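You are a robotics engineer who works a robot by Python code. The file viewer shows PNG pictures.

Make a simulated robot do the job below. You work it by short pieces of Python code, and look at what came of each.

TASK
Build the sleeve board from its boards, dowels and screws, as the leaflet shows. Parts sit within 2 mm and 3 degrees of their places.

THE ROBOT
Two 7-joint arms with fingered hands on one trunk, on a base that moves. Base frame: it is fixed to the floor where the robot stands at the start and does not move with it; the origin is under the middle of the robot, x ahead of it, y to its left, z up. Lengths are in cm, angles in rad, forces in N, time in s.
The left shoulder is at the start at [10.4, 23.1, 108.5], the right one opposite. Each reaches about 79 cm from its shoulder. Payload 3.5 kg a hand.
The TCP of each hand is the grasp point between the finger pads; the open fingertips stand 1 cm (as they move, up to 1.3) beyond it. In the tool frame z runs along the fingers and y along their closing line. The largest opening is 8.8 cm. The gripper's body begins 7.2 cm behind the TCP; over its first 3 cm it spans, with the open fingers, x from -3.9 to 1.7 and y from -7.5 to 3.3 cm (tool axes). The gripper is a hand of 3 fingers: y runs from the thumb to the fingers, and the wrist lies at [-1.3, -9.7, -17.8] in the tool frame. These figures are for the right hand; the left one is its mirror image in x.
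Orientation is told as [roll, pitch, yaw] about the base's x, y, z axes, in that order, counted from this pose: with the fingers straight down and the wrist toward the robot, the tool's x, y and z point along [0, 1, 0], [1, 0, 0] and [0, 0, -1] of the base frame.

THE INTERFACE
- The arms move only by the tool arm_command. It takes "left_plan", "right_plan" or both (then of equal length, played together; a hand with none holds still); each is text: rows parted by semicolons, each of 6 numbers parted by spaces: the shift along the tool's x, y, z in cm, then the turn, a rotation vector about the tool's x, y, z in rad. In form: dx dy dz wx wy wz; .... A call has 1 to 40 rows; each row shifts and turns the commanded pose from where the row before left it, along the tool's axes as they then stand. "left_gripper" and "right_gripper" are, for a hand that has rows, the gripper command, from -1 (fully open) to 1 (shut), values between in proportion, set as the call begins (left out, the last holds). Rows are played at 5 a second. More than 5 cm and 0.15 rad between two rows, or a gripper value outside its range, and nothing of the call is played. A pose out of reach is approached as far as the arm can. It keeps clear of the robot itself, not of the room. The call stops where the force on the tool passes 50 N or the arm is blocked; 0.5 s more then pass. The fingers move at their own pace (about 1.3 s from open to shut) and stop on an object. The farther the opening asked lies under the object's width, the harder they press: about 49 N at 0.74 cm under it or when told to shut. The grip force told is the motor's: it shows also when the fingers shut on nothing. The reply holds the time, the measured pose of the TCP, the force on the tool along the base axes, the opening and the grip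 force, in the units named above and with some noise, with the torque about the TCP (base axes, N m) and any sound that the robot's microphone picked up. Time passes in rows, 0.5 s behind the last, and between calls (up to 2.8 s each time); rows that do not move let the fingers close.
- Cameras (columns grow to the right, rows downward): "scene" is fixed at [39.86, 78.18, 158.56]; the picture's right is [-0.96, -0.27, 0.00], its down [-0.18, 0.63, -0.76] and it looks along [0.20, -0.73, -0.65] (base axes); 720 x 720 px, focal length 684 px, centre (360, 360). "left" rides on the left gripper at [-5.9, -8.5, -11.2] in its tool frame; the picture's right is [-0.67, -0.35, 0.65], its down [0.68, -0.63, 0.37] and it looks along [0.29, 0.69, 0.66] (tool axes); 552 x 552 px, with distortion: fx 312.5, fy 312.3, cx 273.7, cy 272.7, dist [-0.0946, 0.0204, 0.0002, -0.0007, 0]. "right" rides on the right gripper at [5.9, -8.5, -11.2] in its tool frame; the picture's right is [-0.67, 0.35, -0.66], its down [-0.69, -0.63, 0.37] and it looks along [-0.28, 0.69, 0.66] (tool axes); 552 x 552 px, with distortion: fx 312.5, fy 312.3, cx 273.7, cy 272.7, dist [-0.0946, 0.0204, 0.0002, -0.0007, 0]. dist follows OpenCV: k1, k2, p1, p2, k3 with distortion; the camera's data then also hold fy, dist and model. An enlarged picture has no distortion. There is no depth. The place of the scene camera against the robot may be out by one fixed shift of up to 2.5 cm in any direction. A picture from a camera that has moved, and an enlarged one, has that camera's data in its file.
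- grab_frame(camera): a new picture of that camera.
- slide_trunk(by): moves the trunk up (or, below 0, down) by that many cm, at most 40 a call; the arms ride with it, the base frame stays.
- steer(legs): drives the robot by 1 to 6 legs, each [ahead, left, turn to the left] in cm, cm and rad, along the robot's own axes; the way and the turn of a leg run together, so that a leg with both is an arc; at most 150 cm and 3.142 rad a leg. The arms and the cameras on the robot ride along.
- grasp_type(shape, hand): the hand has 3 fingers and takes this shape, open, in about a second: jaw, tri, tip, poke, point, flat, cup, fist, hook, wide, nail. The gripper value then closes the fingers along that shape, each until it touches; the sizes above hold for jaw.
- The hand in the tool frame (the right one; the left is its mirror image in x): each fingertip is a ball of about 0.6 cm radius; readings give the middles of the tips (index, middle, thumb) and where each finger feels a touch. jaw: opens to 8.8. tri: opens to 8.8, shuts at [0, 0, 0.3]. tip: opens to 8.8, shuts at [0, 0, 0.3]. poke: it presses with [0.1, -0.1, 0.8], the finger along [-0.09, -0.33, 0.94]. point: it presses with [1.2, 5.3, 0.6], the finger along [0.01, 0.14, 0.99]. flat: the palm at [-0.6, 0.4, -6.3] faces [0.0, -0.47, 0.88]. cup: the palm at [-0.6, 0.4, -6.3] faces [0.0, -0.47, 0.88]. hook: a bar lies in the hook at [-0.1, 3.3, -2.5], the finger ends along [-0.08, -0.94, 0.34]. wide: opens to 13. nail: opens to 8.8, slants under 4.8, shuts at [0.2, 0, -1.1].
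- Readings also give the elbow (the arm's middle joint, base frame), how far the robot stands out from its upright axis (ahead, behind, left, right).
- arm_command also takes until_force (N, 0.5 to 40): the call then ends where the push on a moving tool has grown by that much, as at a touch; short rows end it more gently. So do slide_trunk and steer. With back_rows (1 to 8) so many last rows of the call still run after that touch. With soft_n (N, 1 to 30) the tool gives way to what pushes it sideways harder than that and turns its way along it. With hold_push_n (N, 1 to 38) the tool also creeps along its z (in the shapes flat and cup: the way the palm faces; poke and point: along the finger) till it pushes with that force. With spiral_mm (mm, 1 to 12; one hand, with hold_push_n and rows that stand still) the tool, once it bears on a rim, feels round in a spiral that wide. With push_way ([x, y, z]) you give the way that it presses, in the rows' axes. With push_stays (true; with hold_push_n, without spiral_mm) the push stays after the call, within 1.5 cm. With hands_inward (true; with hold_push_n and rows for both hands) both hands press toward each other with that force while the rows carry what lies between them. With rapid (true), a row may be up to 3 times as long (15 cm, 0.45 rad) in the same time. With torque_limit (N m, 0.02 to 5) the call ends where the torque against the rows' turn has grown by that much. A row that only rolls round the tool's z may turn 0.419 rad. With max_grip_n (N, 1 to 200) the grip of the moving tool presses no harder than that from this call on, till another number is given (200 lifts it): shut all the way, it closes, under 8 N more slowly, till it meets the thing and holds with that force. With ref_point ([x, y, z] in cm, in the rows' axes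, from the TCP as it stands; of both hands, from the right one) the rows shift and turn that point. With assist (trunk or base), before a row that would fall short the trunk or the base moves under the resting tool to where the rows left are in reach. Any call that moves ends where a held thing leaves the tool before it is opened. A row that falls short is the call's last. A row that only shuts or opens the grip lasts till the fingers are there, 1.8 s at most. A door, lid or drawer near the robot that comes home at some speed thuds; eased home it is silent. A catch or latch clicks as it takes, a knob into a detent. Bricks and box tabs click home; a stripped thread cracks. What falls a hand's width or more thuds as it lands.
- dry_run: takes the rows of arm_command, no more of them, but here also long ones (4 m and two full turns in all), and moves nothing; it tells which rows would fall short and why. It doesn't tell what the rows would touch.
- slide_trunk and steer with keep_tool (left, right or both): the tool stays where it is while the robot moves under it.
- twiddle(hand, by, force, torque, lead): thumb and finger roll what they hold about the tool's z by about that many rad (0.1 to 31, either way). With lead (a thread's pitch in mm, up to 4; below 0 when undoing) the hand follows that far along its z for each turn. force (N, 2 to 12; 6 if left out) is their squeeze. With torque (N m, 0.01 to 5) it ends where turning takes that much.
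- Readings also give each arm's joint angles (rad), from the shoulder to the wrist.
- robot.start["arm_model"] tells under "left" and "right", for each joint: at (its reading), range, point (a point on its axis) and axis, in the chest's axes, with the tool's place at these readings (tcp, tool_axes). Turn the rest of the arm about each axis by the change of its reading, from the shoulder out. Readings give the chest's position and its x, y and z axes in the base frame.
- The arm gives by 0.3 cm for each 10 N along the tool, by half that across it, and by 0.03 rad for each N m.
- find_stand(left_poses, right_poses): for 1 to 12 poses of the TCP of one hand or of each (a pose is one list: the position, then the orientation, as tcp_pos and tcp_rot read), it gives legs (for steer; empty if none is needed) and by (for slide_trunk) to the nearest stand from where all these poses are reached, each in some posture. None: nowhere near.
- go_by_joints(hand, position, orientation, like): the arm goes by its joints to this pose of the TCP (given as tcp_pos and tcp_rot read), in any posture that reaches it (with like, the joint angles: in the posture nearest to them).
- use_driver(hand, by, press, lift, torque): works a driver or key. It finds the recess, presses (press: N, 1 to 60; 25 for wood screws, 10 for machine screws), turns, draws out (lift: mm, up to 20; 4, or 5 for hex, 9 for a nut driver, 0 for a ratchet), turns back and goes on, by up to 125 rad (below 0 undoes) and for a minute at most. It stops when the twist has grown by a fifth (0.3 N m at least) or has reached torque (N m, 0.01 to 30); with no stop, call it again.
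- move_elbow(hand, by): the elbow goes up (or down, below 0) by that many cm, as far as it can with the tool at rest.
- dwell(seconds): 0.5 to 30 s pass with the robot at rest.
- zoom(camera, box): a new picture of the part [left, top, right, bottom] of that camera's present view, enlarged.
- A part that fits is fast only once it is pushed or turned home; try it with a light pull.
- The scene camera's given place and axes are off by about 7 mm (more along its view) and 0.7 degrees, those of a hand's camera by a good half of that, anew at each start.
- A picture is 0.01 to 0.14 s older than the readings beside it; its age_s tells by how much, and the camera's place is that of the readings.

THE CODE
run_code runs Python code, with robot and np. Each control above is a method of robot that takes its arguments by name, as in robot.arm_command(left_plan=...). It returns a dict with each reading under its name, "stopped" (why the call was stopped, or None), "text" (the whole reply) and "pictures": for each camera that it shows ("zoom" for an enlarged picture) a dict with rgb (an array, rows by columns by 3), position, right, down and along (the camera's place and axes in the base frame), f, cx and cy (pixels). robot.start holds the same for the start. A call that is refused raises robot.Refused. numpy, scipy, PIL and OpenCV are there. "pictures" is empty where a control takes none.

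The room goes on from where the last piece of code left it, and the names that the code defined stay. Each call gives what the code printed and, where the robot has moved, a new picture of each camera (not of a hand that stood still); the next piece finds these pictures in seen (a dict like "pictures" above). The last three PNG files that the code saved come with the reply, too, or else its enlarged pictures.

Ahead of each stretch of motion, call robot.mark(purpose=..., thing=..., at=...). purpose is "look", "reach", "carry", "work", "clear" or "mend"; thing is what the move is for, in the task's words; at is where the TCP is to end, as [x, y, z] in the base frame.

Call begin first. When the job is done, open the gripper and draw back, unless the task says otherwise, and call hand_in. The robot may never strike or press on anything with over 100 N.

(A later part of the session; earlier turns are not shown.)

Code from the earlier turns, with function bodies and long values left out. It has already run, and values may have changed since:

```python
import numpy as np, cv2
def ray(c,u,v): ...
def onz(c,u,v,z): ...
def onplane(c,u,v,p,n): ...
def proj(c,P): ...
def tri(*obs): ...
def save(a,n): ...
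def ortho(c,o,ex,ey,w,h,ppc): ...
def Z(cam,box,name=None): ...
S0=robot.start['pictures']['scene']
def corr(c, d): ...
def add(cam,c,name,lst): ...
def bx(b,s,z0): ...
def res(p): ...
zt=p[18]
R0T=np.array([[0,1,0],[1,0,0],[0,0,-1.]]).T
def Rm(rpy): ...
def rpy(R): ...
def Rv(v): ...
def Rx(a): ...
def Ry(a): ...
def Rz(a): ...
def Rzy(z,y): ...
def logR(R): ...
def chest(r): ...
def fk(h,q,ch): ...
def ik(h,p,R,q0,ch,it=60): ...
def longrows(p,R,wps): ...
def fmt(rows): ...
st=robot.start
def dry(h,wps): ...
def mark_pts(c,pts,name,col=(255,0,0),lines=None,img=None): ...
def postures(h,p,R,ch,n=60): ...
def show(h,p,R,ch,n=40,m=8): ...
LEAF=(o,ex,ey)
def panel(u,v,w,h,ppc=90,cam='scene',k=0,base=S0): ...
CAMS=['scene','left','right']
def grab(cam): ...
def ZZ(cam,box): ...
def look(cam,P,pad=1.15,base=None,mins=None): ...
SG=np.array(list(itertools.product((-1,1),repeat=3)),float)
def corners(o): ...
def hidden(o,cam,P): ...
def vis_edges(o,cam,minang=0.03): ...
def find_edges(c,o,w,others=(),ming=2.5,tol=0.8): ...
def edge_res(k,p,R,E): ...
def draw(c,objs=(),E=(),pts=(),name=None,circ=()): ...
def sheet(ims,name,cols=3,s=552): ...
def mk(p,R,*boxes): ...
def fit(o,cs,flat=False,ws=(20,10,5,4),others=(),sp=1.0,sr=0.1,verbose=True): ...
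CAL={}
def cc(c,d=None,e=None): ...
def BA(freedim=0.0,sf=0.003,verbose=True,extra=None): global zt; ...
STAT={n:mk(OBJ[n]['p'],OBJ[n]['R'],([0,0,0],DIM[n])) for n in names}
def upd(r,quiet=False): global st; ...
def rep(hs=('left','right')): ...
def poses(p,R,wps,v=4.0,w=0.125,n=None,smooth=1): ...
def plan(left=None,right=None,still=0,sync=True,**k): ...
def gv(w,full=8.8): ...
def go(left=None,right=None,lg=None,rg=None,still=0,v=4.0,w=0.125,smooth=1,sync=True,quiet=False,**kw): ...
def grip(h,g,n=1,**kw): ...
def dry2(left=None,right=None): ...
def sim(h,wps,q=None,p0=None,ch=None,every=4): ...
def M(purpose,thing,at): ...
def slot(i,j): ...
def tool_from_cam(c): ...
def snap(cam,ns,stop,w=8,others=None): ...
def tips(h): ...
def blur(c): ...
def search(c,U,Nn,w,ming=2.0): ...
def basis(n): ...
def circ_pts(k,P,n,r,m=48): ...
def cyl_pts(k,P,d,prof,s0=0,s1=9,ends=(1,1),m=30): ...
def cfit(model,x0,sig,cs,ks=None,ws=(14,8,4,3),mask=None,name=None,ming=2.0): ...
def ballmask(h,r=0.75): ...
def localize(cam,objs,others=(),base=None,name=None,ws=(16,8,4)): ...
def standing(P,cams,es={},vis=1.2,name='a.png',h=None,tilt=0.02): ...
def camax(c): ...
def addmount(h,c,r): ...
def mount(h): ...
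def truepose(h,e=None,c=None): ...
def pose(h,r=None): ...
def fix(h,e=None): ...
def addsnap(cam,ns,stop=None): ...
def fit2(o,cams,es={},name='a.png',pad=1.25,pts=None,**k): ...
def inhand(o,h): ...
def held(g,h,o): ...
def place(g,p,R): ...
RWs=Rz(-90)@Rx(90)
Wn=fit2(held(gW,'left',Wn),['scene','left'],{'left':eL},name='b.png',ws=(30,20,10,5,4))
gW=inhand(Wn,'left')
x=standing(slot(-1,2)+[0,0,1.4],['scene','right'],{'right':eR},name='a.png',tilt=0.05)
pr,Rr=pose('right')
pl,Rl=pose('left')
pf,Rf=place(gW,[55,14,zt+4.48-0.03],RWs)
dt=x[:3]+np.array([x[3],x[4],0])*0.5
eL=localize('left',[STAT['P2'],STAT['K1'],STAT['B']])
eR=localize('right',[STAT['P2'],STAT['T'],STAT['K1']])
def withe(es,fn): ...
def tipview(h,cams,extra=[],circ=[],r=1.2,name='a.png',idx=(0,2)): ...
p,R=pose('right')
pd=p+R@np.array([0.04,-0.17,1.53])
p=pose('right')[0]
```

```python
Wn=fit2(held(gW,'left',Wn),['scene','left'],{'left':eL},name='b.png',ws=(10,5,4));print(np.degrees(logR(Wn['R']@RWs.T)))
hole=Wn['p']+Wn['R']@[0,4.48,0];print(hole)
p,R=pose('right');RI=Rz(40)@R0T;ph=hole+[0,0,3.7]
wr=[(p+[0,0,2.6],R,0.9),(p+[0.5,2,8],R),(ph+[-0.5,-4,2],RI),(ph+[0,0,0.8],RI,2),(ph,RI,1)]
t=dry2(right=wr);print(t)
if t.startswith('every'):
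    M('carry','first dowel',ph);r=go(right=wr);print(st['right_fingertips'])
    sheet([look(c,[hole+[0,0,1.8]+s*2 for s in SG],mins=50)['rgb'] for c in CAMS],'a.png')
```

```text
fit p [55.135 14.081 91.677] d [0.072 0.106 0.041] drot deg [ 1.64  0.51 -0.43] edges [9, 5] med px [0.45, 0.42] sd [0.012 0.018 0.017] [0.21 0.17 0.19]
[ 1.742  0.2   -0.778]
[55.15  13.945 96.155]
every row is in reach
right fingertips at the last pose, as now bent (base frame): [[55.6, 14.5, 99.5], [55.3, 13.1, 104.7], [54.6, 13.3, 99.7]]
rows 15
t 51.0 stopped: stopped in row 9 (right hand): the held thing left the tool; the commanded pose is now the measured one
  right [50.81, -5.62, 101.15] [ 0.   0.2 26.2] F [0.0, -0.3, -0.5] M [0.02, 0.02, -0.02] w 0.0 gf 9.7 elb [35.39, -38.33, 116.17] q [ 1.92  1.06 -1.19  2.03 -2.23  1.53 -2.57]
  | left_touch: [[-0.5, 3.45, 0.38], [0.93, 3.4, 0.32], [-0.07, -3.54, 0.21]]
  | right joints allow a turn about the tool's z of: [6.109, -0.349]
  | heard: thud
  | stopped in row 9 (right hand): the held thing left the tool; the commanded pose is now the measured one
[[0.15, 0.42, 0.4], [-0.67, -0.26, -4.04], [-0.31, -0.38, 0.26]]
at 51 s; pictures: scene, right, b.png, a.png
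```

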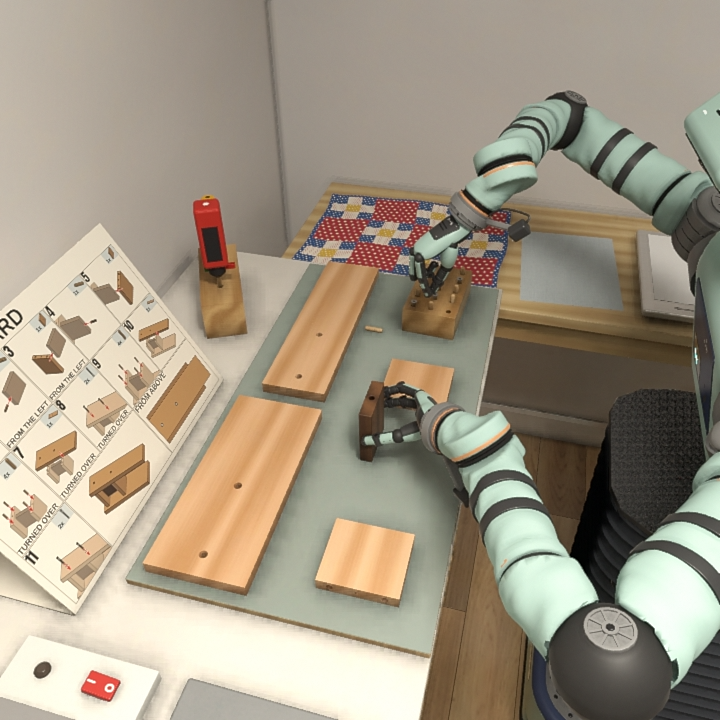

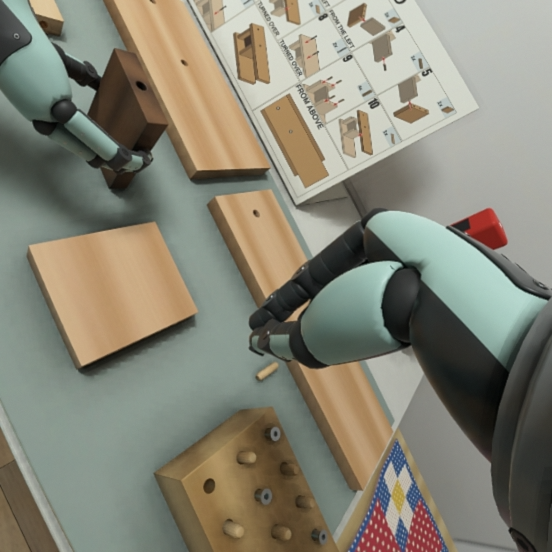

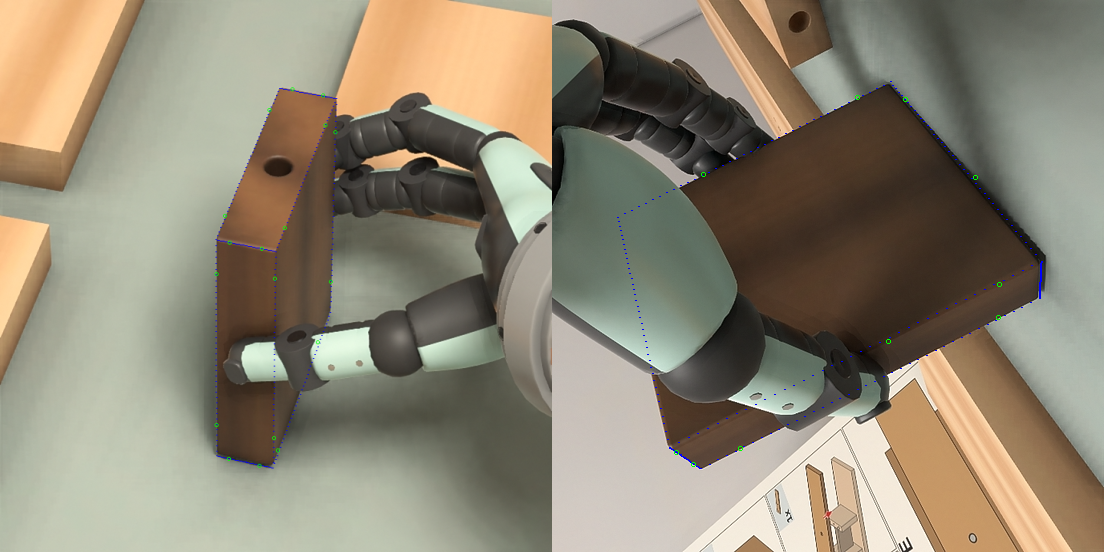

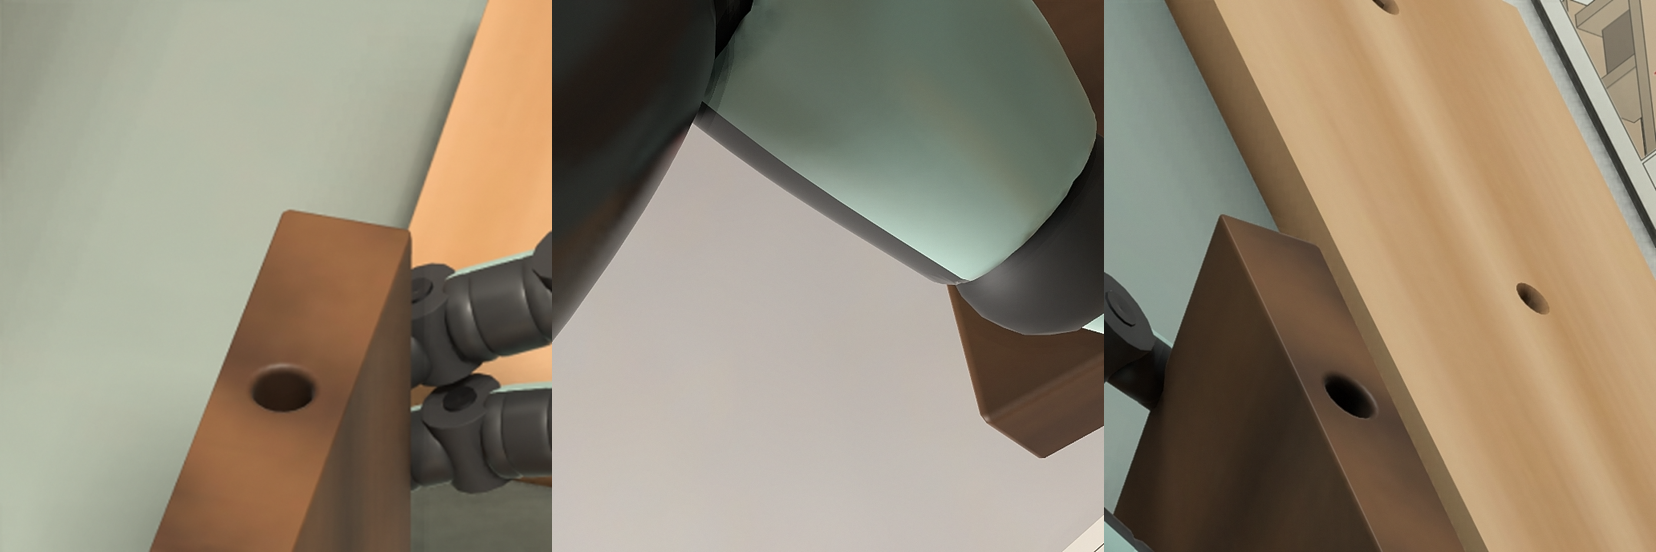

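```python
eR=localize('right',[STAT['P2'],STAT['T'],STAT['K1'],STAT['B']]);fix('right',eR)
addsnap('right',['P2','K1','T','B'])
q=onz(cc(S0),373,329,zt+0.4);print(q)
cs=[look(c,[q+s*1.8 for s in SG],mins=50) for c in ('scene','right')];ks=[cc(cs[0]),cc(cs[1],None,eR)]
def md(k,x):
    d=np.array([np.cos(x[2]),np.sin(x[2]),0]);L=x[3];pr=[(0,x[5]),(x[6],x[4]),(L-x[6],x[4]),(L,x[5])]
    return cyl_pts(k,np.array([x[0],x[1],zt+0.39])-d*L/2,d,pr,0.03,2.95,(1,1))
x,info,ims=cfit(md,[q[0],q[1],0,3,.39,.25,.2],[.5,.5,.3,.05,.02,.03,.03],cs,ks,ws=(24,14,8,4,3),name='a.png');print(x,info);DL=x
Wn=fit2(Wn,['scene','right'],{'right':eR},name='b.png',ws=(10,5,4));print(np.degrees(logR(Wn['R']@RWs.T)))
o,ex,ey=LEAF
z=look('right',[o+ex*u+ey*v for u in (0,18) for v in (0,14)]);save(ortho(cc(z,None,eR),o,ex,ey,25,20,40),'c.png')
```

```text
loc right [ 0.009  0.033 -0.095] [-1.2 -1.   0.2] edges [8, 5, 7, 8] med 0.25
est right [ 50.751  -5.643 101.346] [ 0.02  0.18 26.19] read [50.81, -5.62, 101.15]
[ 61.341 -11.47   87.515]
[ 61.218 -11.447  -0.024   2.865   0.37    0.311   0.152] [(62, 88), (35, 88)]
fit p [55.031 13.995 91.594] d [-0.104 -0.087 -0.083] drot deg [-1.53  0.74  0.49] edges [9, 9] med px [0.3, 0.48] sd [0.01  0.016 0.014] [0.19 0.12 0.18]
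[ 0.205  0.935 -0.304]
at 51 s; pictures: a.png, b.png, c.png
```

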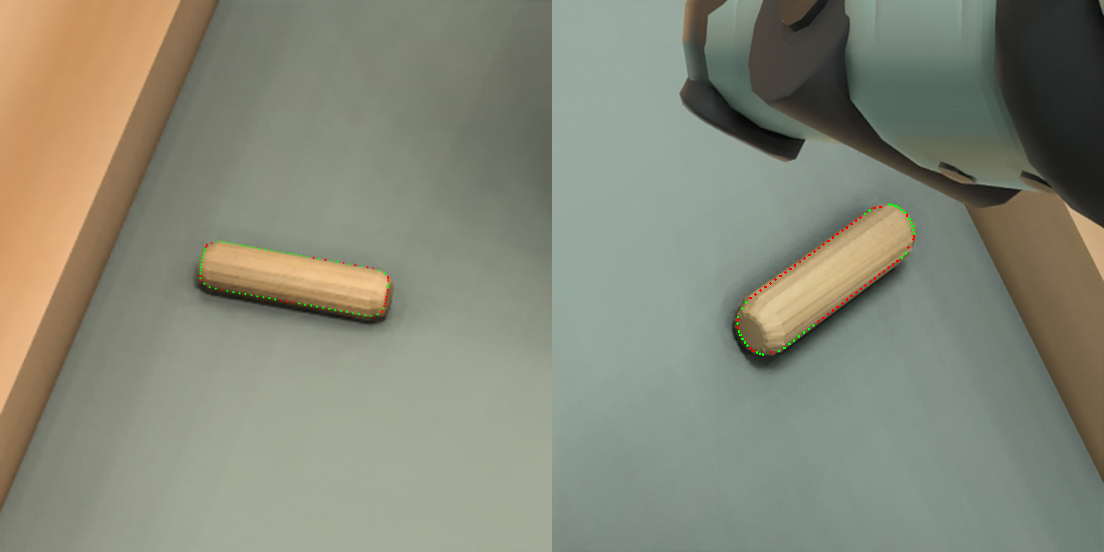

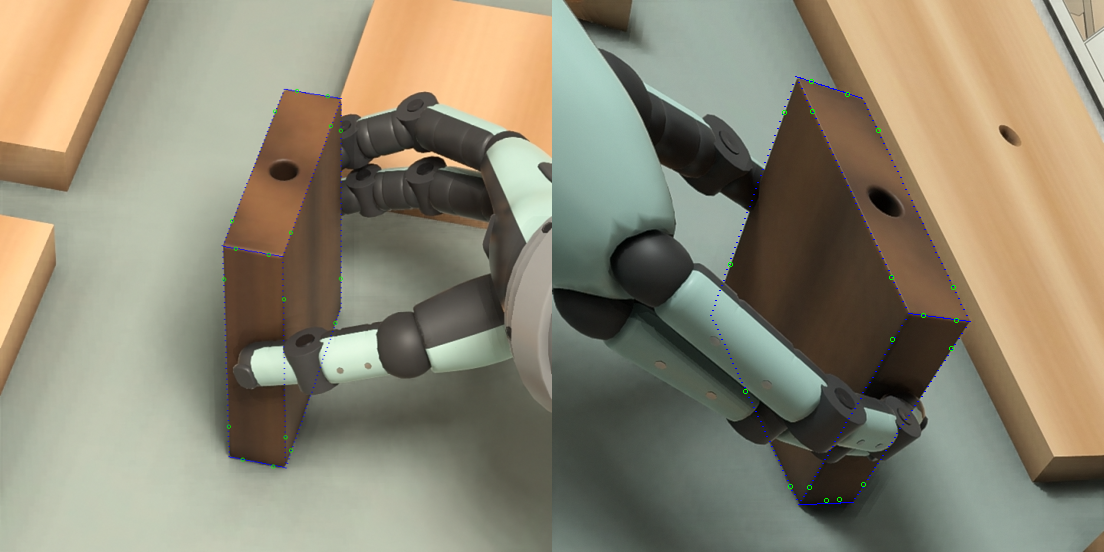

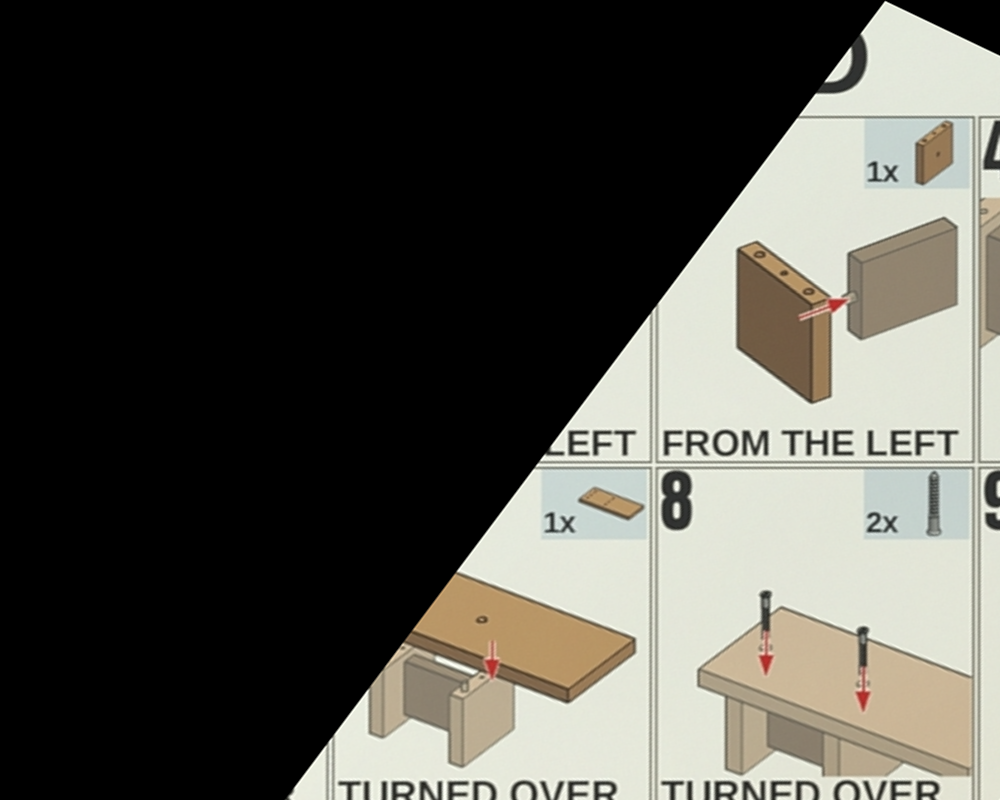

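```python
DOW=[(0,0.25),(0.2,0.39),(2.8,0.39),(3.0,0.25)]
K=STAT['K1'];RD=Rz(42)@R0T;dt=slot(-1,-2)+[0,0,1.39]
M('mend','dowel',dt+[0,0,1.4])
wr=[(dt+[0,1.5,5],RD),(dt+[0,0,3],RD,2),(dt+[0,0,1.5],RD,1)]
print(dry2(right=wr));r=go(right=wr,rg=gv(1.6,7.9));print(st['right_fingertips'])
def here(h,objs):
    e=localize(h,objs);fix(h,e);return e
eR=here('right',[STAT['K1'],STAT['T'],STAT['D']])
x=standing(dt,['scene','right'],{'right':eR},name='b.png',h='right',tilt=0.01);print(dt)
p,R=pose('right');print('in tool',R.T@(x[:3]-p))
withe({'right':eR},lambda:tipview('right',['scene','right','left'],[x[:3]]))
```

```text
right hand would fall short: row 1, 2, 3 (row 1: joint 7 at its end (1 is at the shoulder); short by 4.8 cm and 0.07 rad; another posture of the arm reaches the last pose; with assist the robot looks for a place from which the rows are in reach)
right fingertips at the last pose, as now bent (base frame): [[48.7, -25.4, 94.1], [48.8, -26.5, 98.5], [48.4, -26.3, 94.3]]
rows 10
t 52.9 stopped: None
  right [48.99, -19.84, 98.85] [-0.2  0.2 38.2] F [-0.3, -0.1, 0.3] M [0.0, 0.04, -0.04] w 1.8 gf 0.0 elb [23.11, -48.18, 120.14] q [ 2.24  1.59 -1.8   2.17 -1.68  0.95 -3.01]
  | left_touch: [[-0.51, 3.43, 0.48], [0.89, 3.42, 0.34], [-0.03, -3.61, 0.23]]
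  | right hand out of reach, approached as far as the arm can: row 5 (row 5: joint 7 at its end (1 is at the shoulder); short by 0.6 cm and 0.017 rad)
  | right joints allow a turn about the tool's z of: [6.109, 0.0]
[[-0.02, 1.44, 0.31], [-0.67, -0.26, -4.04], [-0.01, -1.5, 0.24]]
loc right [-0.064  0.033 -0.153] [-1.4  0.8 -0.4] edges [7, 5, 4] med 0.11
est right [ 48.838 -19.883  98.875] [-0.26  0.19 38.06] read [48.99, -19.84, 98.85]
dowel top [ 48.503 -25.922  93.172  -0.041   0.006] [(42, 74), (50, 74)]
[ 48.429 -25.924  93.103]
in tool [-4.522 -3.967  5.737]
at 53 s; pictures: scene, right, b.png, a.png
```

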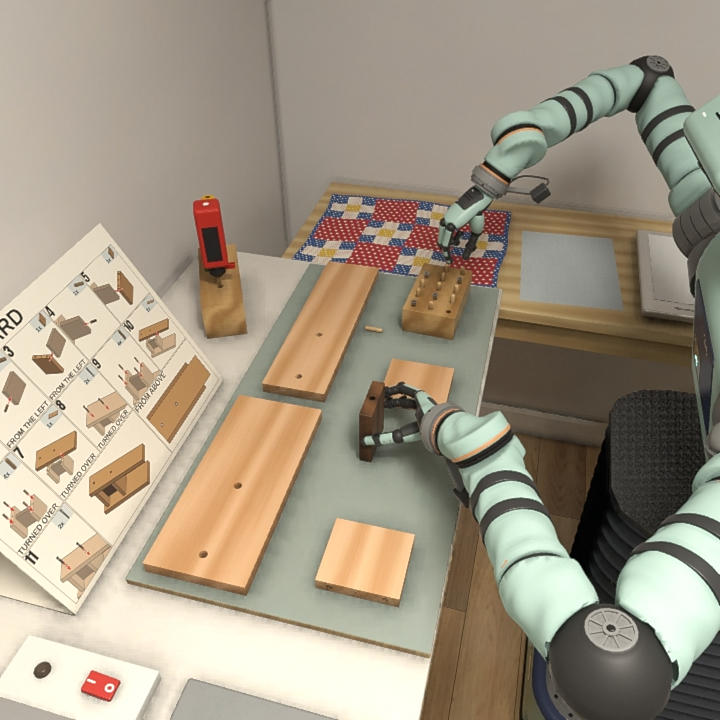

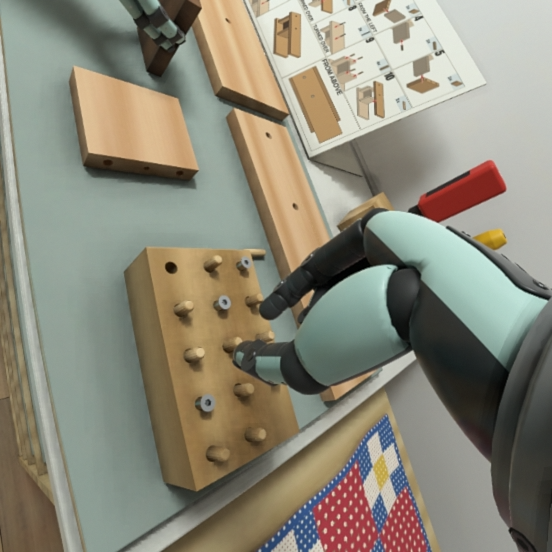

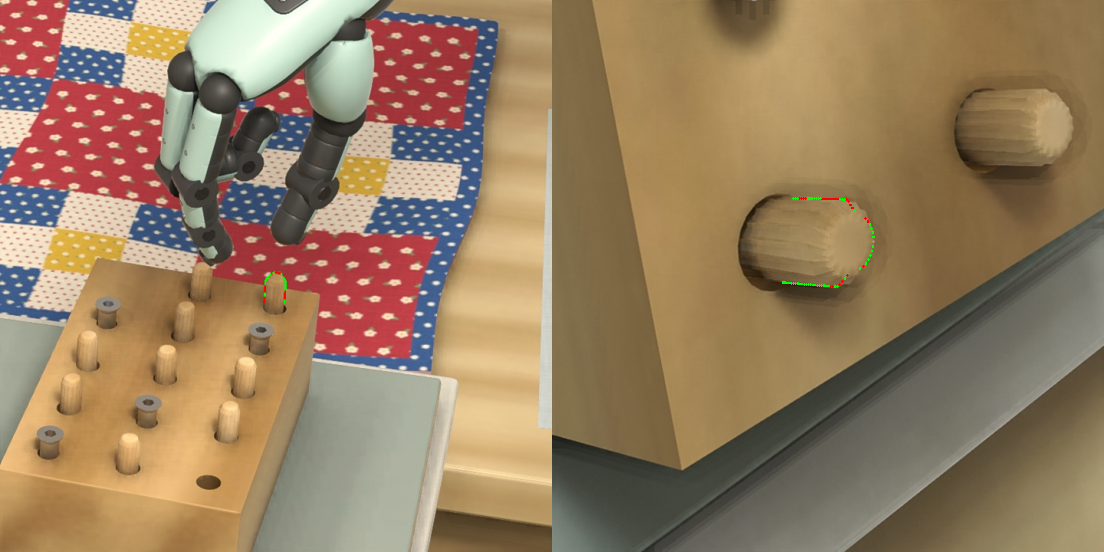

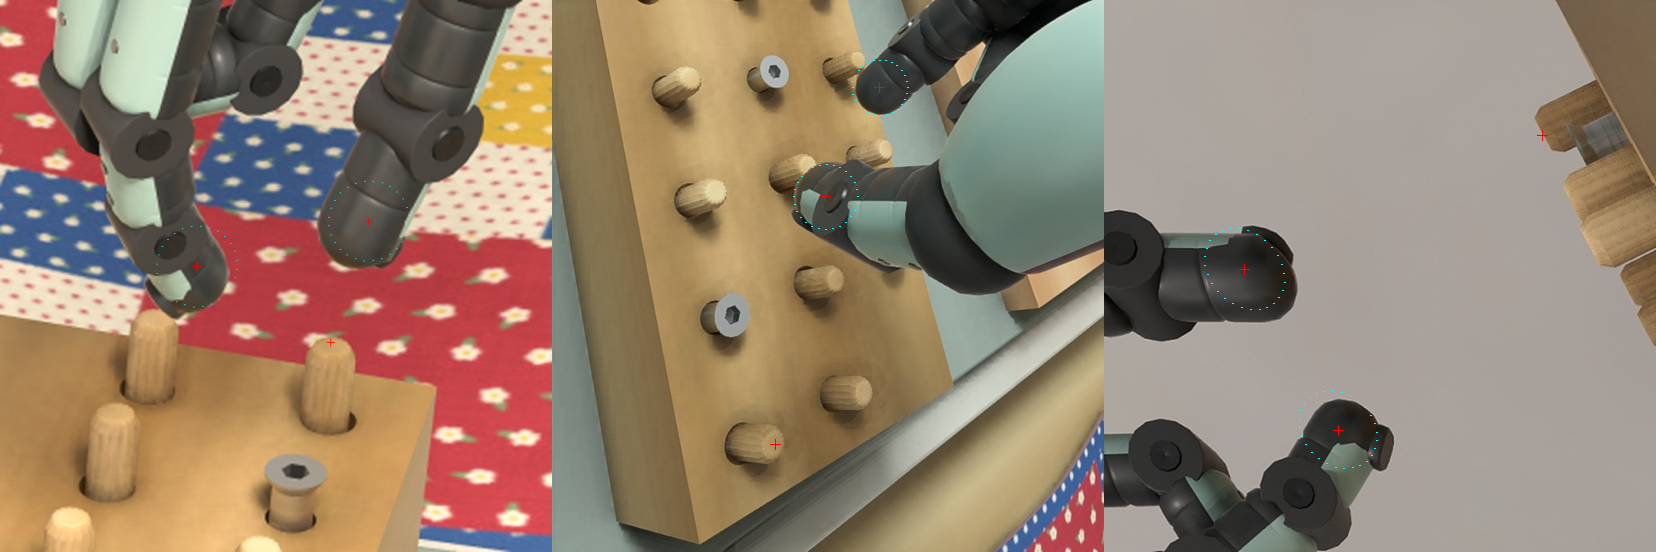

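```python
_go=go
def go(left=None,right=None,check=True,**k):
    if check:
        t=dry2(left,right)
        if not t.startswith('every'): print(t); raise RuntimeError('dry run falls short')
    return _go(left,right,**k)
ch=chest(st)
for p,R in [([48.7,-20,93],Rz(42)@R0T),([60.6,-11.4,87],Rz(90)@R0T),([60.6,-11.4,87],Rz(-90)@R0T),([52,10,100],Rx(90)@R0T),([55,14,99],R0T)]:
    print(np.degrees(rpy(R)).round());show('right',p,R,ch,60,10)
```

```text
[ 0.  0. 42.]
right [48.7, -20, 93] n 39 wrist [ 42.351 -27.417 110.797]
    [ 0.86  0.49  0.14  2.15  2.14 -2.76  1.18] elbow [ 30. -35.  86.] marg 0.1
    [ 0.86  0.91 -0.11  2.15  1.89 -2.02  0.86] elbow [ 28. -44.  93.] marg 0.36
    [ 1.39  1.52 -0.99  2.18  1.81 -1.1   0.64] elbow [ 25. -50. 111.] marg 0.34
    [ 2.57 -0.24  2.44  2.17 -0.69 -1.77 -1.53] elbow [ 30.  -3. 121.] marg 0.12
    [-0.52  2.41  0.69  2.05  2.12 -0.49  0.23] elbow [ 22. -44. 123.] marg 0.16
    [-0.44  2.46  0.59  2.05  2.21 -0.42  0.14] elbow [ 22. -43. 125.] marg 0.11
    [0.86 0.48 0.15 2.15 2.82 2.81 1.86] elbow [ 30. -34.  86.] marg 0.04
    [ 0.86  0.95 -0.14  2.15 -2.55  1.97  2.7 ] elbow [ 28. -45.  93.] marg 0.3
    [ 0.89  1.08 -0.24  2.15 -2.39  1.78  2.84] elbow [ 27. -47.  97.] marg 0.17
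    [ 0.96  1.23 -0.38  2.16 -2.23  1.56  2.97] elbow [ 26. -49. 101.] marg 0.03
    [ 2.59 -0.21  2.47  2.17  1.36  1.73  0.52] elbow [ 30.  -4. 121.] marg 0.09
    [ 2.64  1.39 -2.54  2.17 -1.47  0.41 -2.97] elbow [ 24. -44. 125.] marg 0.03
    [-0.37  2.52  0.48  2.06 -0.94  0.34  2.94] elbow [ 22. -41. 126.] marg 0.04
[ 0.  0. 90.]
right [60.6, -11.4, 87] n 38 wrist [ 61.869 -21.081 104.798]
    [ 1.25  0.08  0.37  1.21  1.84 -2.82  0.03] elbow [ 36. -20.  91.] marg 0.04
    [ 1.31  0.67 -0.59  1.21  2.14 -1.8  -0.36] elbow [ 37. -34.  98.] marg 0.72
    [ 1.71  0.91 -1.46  1.23  2.62 -1.24 -0.75] elbow [ 38. -36. 109.] marg 0.24
    [ 1.86  0.91 -1.74  1.23  2.83 -1.12 -0.92] elbow [ 38. -35. 112.] marg 0.03
    [ 2.15  0.77 -2.33  1.22 -2.83 -1.02 -1.33] elbow [ 38. -30. 118.] marg 0.04
    [ 2.21  0.71 -2.47  1.22 -2.64 -1.03 -1.43] elbow [ 38. -29. 119.] marg 0.09
    [1.24 0.12 0.31 1.21 2.61 2.74 0.77] elbow [ 36. -21.  91.] marg 0.12
    [ 1.29  0.64 -0.53  1.21 -2.2   1.85  1.63] elbow [ 37. -34.  97.] marg 0.67
    [ 1.7  -0.28  1.45  1.23  1.31  2.79  0.  ] elbow [ 36.  -9. 100.] marg 0.07
    [ 1.42  0.8  -0.89  1.22 -1.78  1.57  1.73] elbow [ 38. -36. 102.] marg 1.08
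    [ 1.89  0.9  -1.8   1.23 -0.86  1.1   1.59] elbow [ 38. -35. 113.] marg 0.77
    [ 2.09  0.82 -2.19  1.22 -0.41  1.02  1.37] elbow [ 38. -32. 117.] marg 0.38
    [ 2.23  0.69 -2.52  1.21  0.01  1.04  1.12] elbow [ 38. -28. 120.] marg 0.04
[  0.   0. -90.]
right [60.6, -11.4, 87] n 22 wrist [ 59.335  -1.716 104.793]
    [ 1.4  -0.33  0.46  1.06  0.09 -2.82  2.68] elbow [33. -8. 94.] marg 0.04
    [ 1.4  -0.33  0.46  1.06  0.09 -2.82  2.68] elbow [33. -8. 94.] marg 0.04
    [ 1.41 -0.34  0.48  1.06  0.02 -2.78  2.63] elbow [33. -8. 94.] marg 0.06
    [ 1.41 -0.35  0.5   1.06 -0.01 -2.76  2.62] elbow [33. -8. 95.] marg 0.06
    [ 1.43 -0.36  0.54  1.07 -0.1  -2.7   2.55] elbow [33. -7. 95.] marg 0.04
    [ 1.74  0.46 -1.29  1.08  2.42 -2.83 -2.56] elbow [ 41. -24. 106.] marg 0.03
    [ 1.98  0.47 -1.78  1.08  2.4  -2.24 -2.97] elbow [ 41. -22. 112.] marg 0.03
    [ 2.24  0.32 -2.35  1.07  2.67 -1.77  2.97] elbow [ 39. -17. 118.] marg 0.04
    [ 1.41 -0.33  0.47  1.06  0.72  2.8  -2.96] elbow [33. -8. 94.] marg 0.04
    [ 1.94  0.48 -1.7   1.08 -2.46  2.32 -1.48] elbow [ 41. -23. 111.] marg 0.4
    [ 2.18  0.38 -2.2   1.07 -1.76  1.88 -1.29] elbow [ 39. -18. 117.] marg 0.36
[90.  0.  0.]
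right [52, 10, 100] n 31 wrist [42.316 -7.797 98.738]
    [ 0.72 -0.01 -0.3   1.98  0.86 -1.    1.58] elbow [ 25. -20.  80.] marg 0.39
    [ 0.65 -0.37 -0.07  1.97  0.93 -1.26  1.27] elbow [ 20. -11.  81.] marg 0.03
    [ 1.16  0.67 -0.93  2.    0.19 -0.62  2.79] elbow [ 35. -35.  93.] marg 0.21
    [ 1.39  0.79 -1.21  2.01 -0.1  -0.65 -2.96] elbow [ 37. -36. 100.] marg 0.05
    [ 1.63  0.84 -1.49  2.01 -0.27 -0.75 -2.55] elbow [ 38. -35. 106.] marg 0.46
    [ 1.94  0.81 -1.86  2.01 -0.35 -0.94 -2.1 ] elbow [ 39. -32. 113.] marg 0.5
    [ 2.26  0.64 -2.25  2.   -0.3  -1.2  -1.63] elbow [ 38. -26. 121.] marg 0.32
    [ 0.7  -0.11 -0.24  1.97 -2.83  1.07 -2.23] elbow [ 23. -18.  80.] marg 0.03
    [ 0.81  0.22 -0.46  1.98 -2.83  0.83 -1.74] elbow [ 28. -26.  82.] marg 0.03
    [ 1.36  0.78 -1.18  2.01  2.74  0.64 -0.2 ] elbow [ 37. -36.  99.] marg 0.12
    [ 1.74  0.84 -1.62  2.01  2.41  0.81  0.34] elbow [ 39. -35. 109.] marg 0.46
[0. 0. 0.]
right [55, 14, 99] n 26 wrist [ 45.317  12.738 116.797]
    [ 1.54 -0.37 -0.14  1.24  0.69 -2.49  1.63] elbow [32. -5. 98.] marg 0.03
    [ 1.55 -0.35 -0.17  1.24  0.75 -2.51  1.67] elbow [33. -5. 98.] marg 0.06
    [ 1.56 -0.31 -0.22  1.24  0.82 -2.52  1.72] elbow [33. -6. 98.] marg 0.09
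    [ 1.59 -0.21 -0.35  1.24  1.03 -2.55  1.85] elbow [35. -8. 99.] marg 0.19
    [ 1.93  0.2  -1.05  1.26  1.63 -2.09  2.06] elbow [ 40. -15. 110.] marg 0.61
    [ 2.71  0.13 -2.25  1.26  2.42 -0.96  1.63] elbow [ 29.  -8. 127.] marg 0.26
    [ 2.85 -0.02 -2.52  1.25  2.83 -0.78  1.34] elbow [ 25.  -5. 128.] marg 0.03
    [ 2.85 -0.02 -2.52  1.25  2.83 -0.78  1.34] elbow [ 25.  -5. 128.] marg 0.03
    [ 1.71  0.   -0.66  1.25  2.66  2.43 -2.97] elbow [ 38. -12. 103.] marg 0.03
    [ 1.71  0.   -0.66  1.25  2.66  2.43 -2.97] elbow [ 38. -12. 103.] marg 0.03
    [ 2.07  0.27 -1.28  1.27 -2.59  1.87 -2.3 ] elbow [ 39. -15. 115.] marg 0.27
    [ 2.17  0.29 -1.43  1.27 -2.38  1.72 -2.19] elbow [ 38. -15. 117.] marg 0.48
    [ 2.37  0.29 -1.72  1.27 -1.99  1.44 -2.04] elbow [ 36. -14. 122.] marg 0.6
at 53 s; pictures: none, as the robot has not moved
```

```python
RD=Rz(30)@R0T;dt=slot(-1,0)+[0,0,1.39]
x=standing(dt,['scene','right'],{'right':eR},name='b.png',h='right',tilt=0.005);print(dt)
dt=np.r_[(x[:2]+dt[:2])/2,dt[2]]
M('reach','dowel',dt+[0,0,1.4])
wr=[(dt+[0,0,3],RD,2),(dt+[0,0,1.4],RD,1)]
r=go(right=wr);print(st['right_fingertips'])
eR=here('right',[STAT['K1'],STAT['T'],STAT['P2']])
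p,R=pose('right');print('in tool',R.T@(dt-p))
withe({'right':eR},lambda:tipview('right',['scene','right'],[dt]))
```

```text
dowel top [ 48.732 -19.968  93.147  -0.001  -0.001] [(60, 74), (58, 74)]
[ 48.728 -19.932  93.103]
rows 5
t 54.2 stopped: None
  right [49.0, -20.01, 94.55] [ 0.2 -0.2 30.3] F [-0.4, 1.0, -0.8] M [0.01, -0.03, -0.04] w 1.8 gf 0.1 elb [23.92, -48.15, 118.94] q [ 2.15  1.57 -1.83  2.24 -1.95  0.89 -2.67]
  | left_touch: [[-0.42, 3.41, 0.43], [0.83, 3.31, 0.31], [-0.03, -3.55, 0.22]]
  | right joints allow a turn about the tool's z of: [5.934, -0.175]
[[-0.02, 1.44, 0.31], [-0.67, -0.26, -4.04], [-0.01, -1.5, 0.24]]
loc right [ 0.094 -0.014  0.034] [-0.8 -0.5 -1. ] edges [7, 4, 9] med 0.27
est right [ 48.994 -20.067  94.506] [ 0.31 -0.14 30.2 ] read [49.0, -20.01, 94.55]
in tool [ 0.227 -0.173  1.404]
at 54 s; pictures: scene, right, b.png, a.png
```

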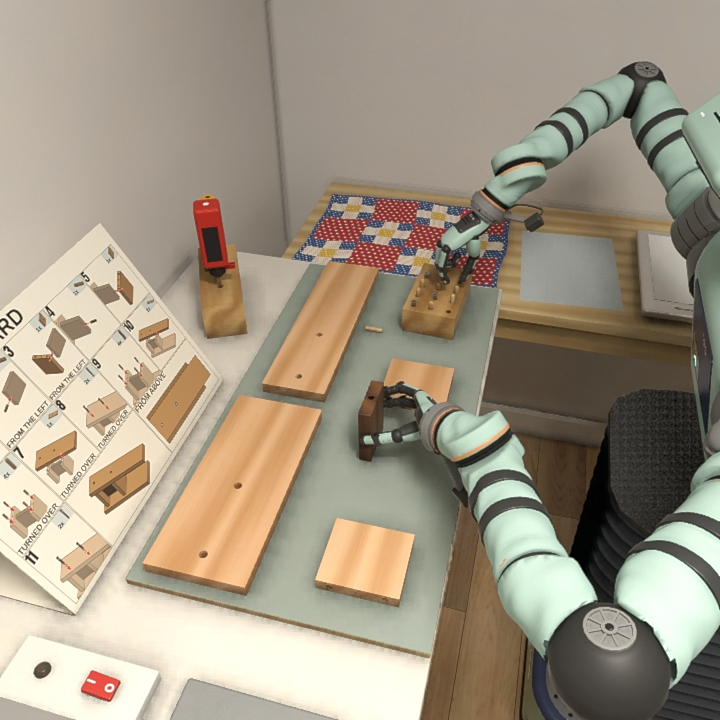

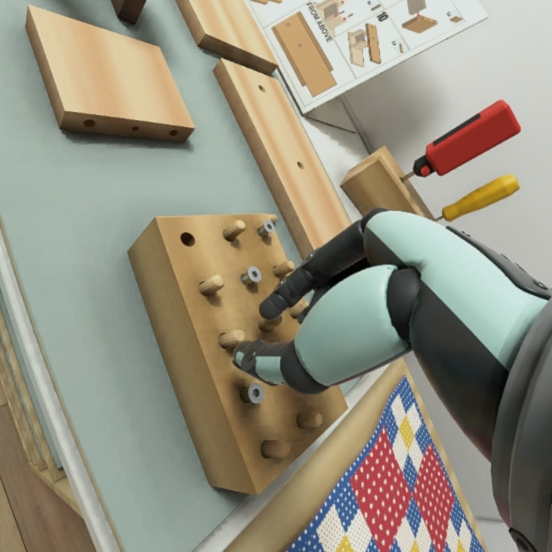

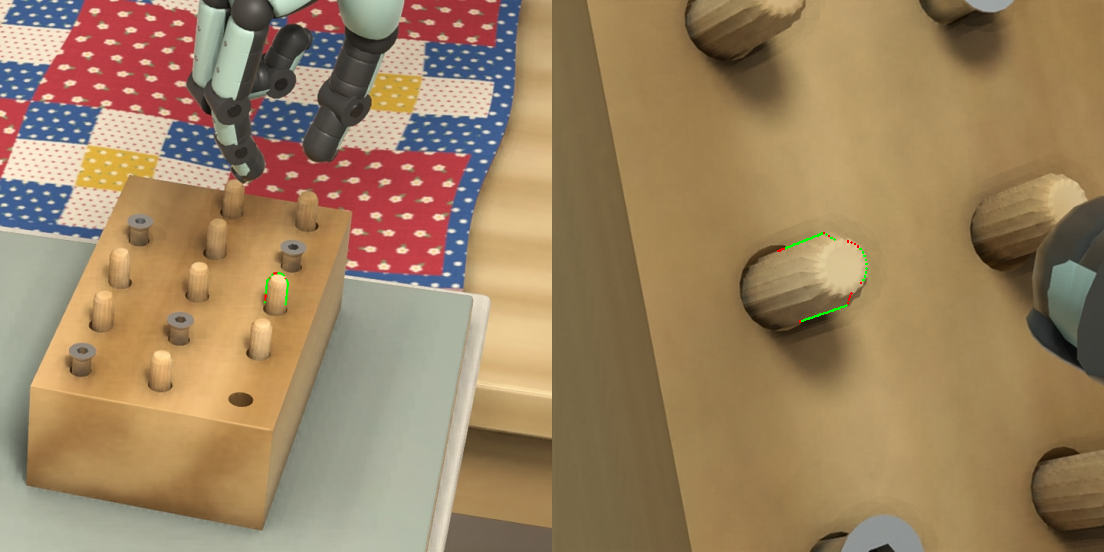

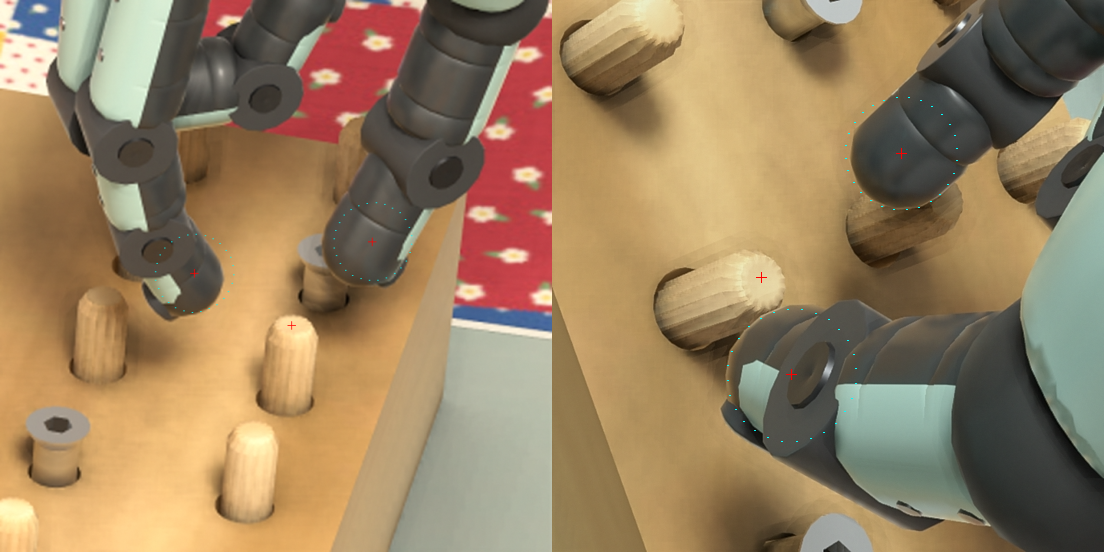

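```python
p,R=pose('right');d=R.T@(dt-p)-[0,0.07,-0.2]
M('reach','dowel',p+R@d)
r=go(right=[(p+R@(d*[1,1,.25]),R),(p+R@d,R)],v=0.6,until_force=4,quiet=True);print(r['stopped'])
r=grip('right',1,max_grip_n=5)
p,R=pose('right');M('carry','dowel',p+[0,0,3])
r=go(right=[(p+[0,0,3.0],R,0.8)]);print(st['right_fingertips'])
p=pose('right')[0]
sheet([look(c,[p-[0,0,1]+s*1.6 for s in SG],mins=50)['rgb'] for c in CAMS],'a.png')
```

```text
None
t 56.8 stopped: None
  right [48.67, -19.77, 92.97] [ 0.2 -0.3 30.3] F [0.6, -0.4, -0.4] M [0.01, -0.03, -0.01] w 0.3 gf 5.1 elb [23.81, -48.28, 118.75] q [ 2.12  1.56 -1.84  2.26 -2.01  0.86 -2.61]
  | left_touch: [[-0.48, 3.39, 0.38], [0.85, 3.44, 0.25], [-0.01, -3.64, 0.18]]
  | right_touch: [[0.13, 0.42, 0.34], -, [0.03, -0.39, 0.3]]
  | right joints allow a turn about the tool's z of: [6.283, -0.175]
  tips [[0.08, 0.66, 0.39], [-0.73, -0.38, -4.32], [-0.03, -0.82, 0.18]]
rows 6
t 59.0 stopped: None
  right [48.67, -19.86, 96.0] [ 0.2 -0.3 30.3] F [-0.2, -0.1, -0.1] M [0.01, 0.0, 0.0] w 0.31 gf 4.8 elb [23.34, -48.07, 119.44] q [ 2.18  1.59 -1.8   2.25 -1.91  0.93 -2.7 ]
  | left_touch: [[-0.54, 3.33, 0.38], [0.92, 3.35, 0.28], [-0.03, -3.63, 0.15]]
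  | right_touch: [[0.12, 0.31, 0.22], -, [0.0, -0.57, 0.32]]
  | right joints allow a turn about the tool's z of: [5.934, -0.175]
[[0.1, 0.76, 0.29], [-0.67, -0.3, -4.69], [-0.08, -0.91, 0.36]]
at 62 s; pictures: scene, right, a.png
```

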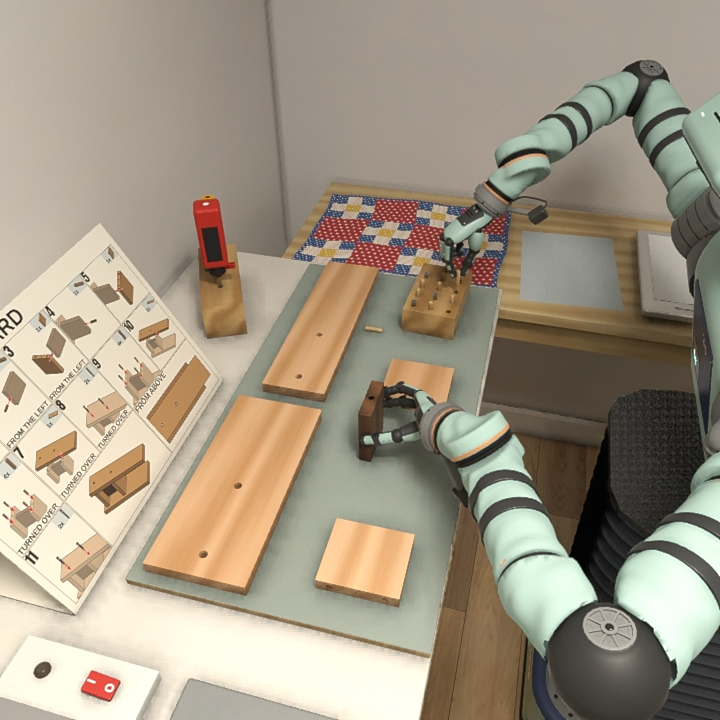

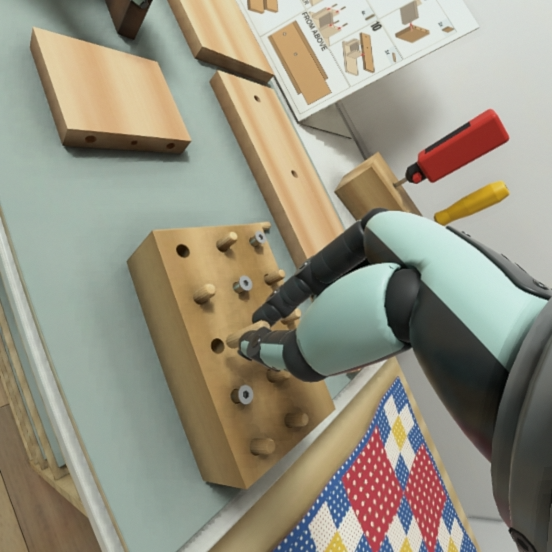

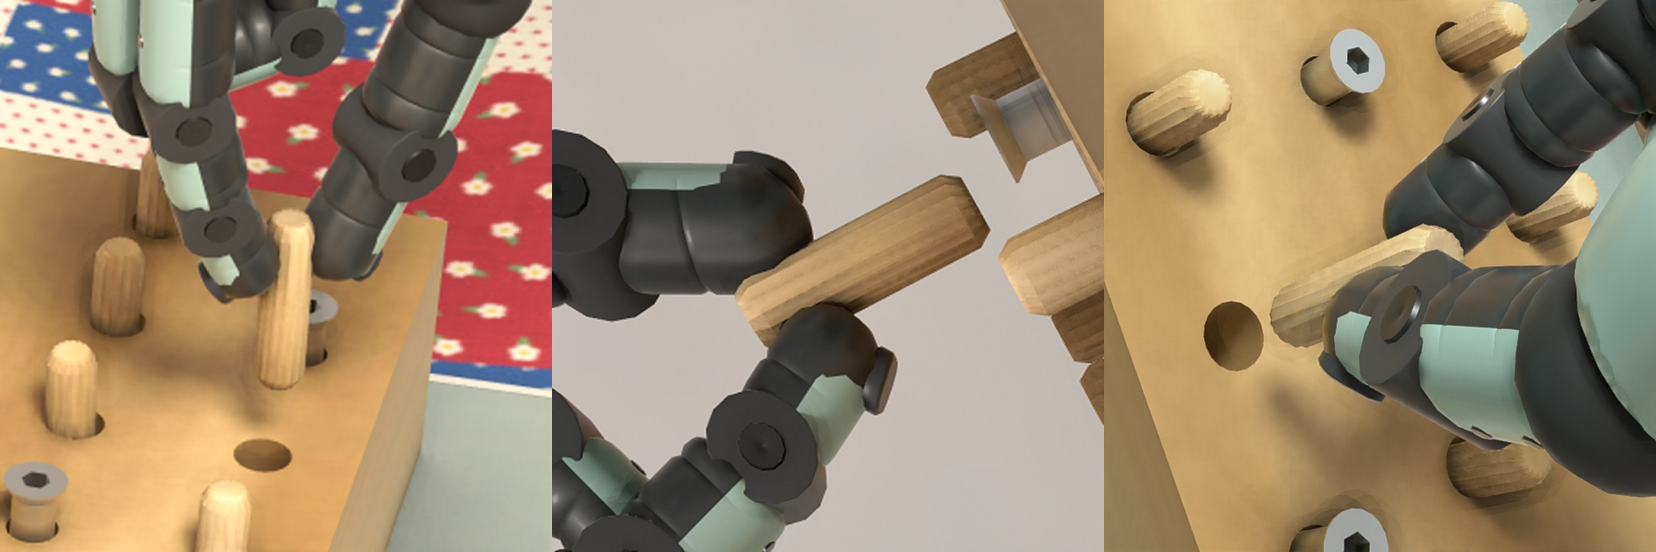

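```python
def dowel_in_hand(h,cams,es={},guess=None,name='a.png',extra=[]):
    p,R=pose(h);g=guess if guess is not None else (p+R@np.array([0,0,2.7]),-R[:,2]);tip,d=g;u,v,_=basis(d)
    cs=[look(c,[tip+d*a+s*0.6 for s in SG for a in (0,3)]+list(extra),mins=50) for c in cams];ks=[cc(c,None,es.get(c['cam'])) for c in cs]
    md=lambda k,x:cyl_pts(k,x[:3],d+x[3]*u+x[4]*v,DOW,0.05,2.95,(1,1),m=40);bm=ballmask(h,0.7)
    x,info,ims=cfit(md,np.r_[tip,0,0],[.3,.3,.3,.1,.1],cs,ks,ws=(30,20,12,6,3),mask=lambda i,k,X:bm(k,X),name=name)
    dd=d+x[3]*u+x[4]*v;dd/=np.linalg.norm(dd);print('dowel tip',x[:3],'axis',dd,info,'in tool',R.T@(x[:3]-p),R.T@dd);return x[:3],dd,cs
hole=Wn['p']+Wn['R']@[0,4.48,0];print(hole)
p,R=pose('right');RI=Rz(30)@R0T;ph=hole+[0,0,3.6]
wr=[(p+[0.5,3,4],R),(ph+[-0.5,-4,1.5],RI),(ph+[0,0,0.5],RI,2),(ph,RI,1)]
M('carry','dowel',ph);r=go(right=wr,v=3);print(st['right_fingertips'])
sheet([look(c,[hole+[0,0,1.8]+s*2 for s in SG],mins=50)['rgb'] for c in ('scene','right')],'a.png')
```

```text
[55.104 13.979 96.074]
rows 16
t 66.8 stopped: None
  right [55.2, 14.02, 99.27] [-0.1  0.3 29.7] F [0.0, 0.1, 0.1] M [0.01, -0.02, 0.01] w 0.32 gf 5.3 elb [36.99, -18.58, 121.87] q [ 2.29  0.44 -1.66  1.39 -1.87  1.12 -2.42]
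  | left_touch: [[-0.48, 3.41, 0.42], [0.92, 3.44, 0.31], [-0.04, -3.58, 0.17]]
  | right_touch: [[0.12, 0.41, 0.32], -, [-0.01, -0.56, 0.25]]
  | right joints allow a turn about the tool's z of: [0.698, -0.349]
[[0.09, 0.71, 0.38], [-0.71, -0.27, -4.83], [-0.08, -0.91, 0.36]]
at 67 s; pictures: scene, right, a.png
```

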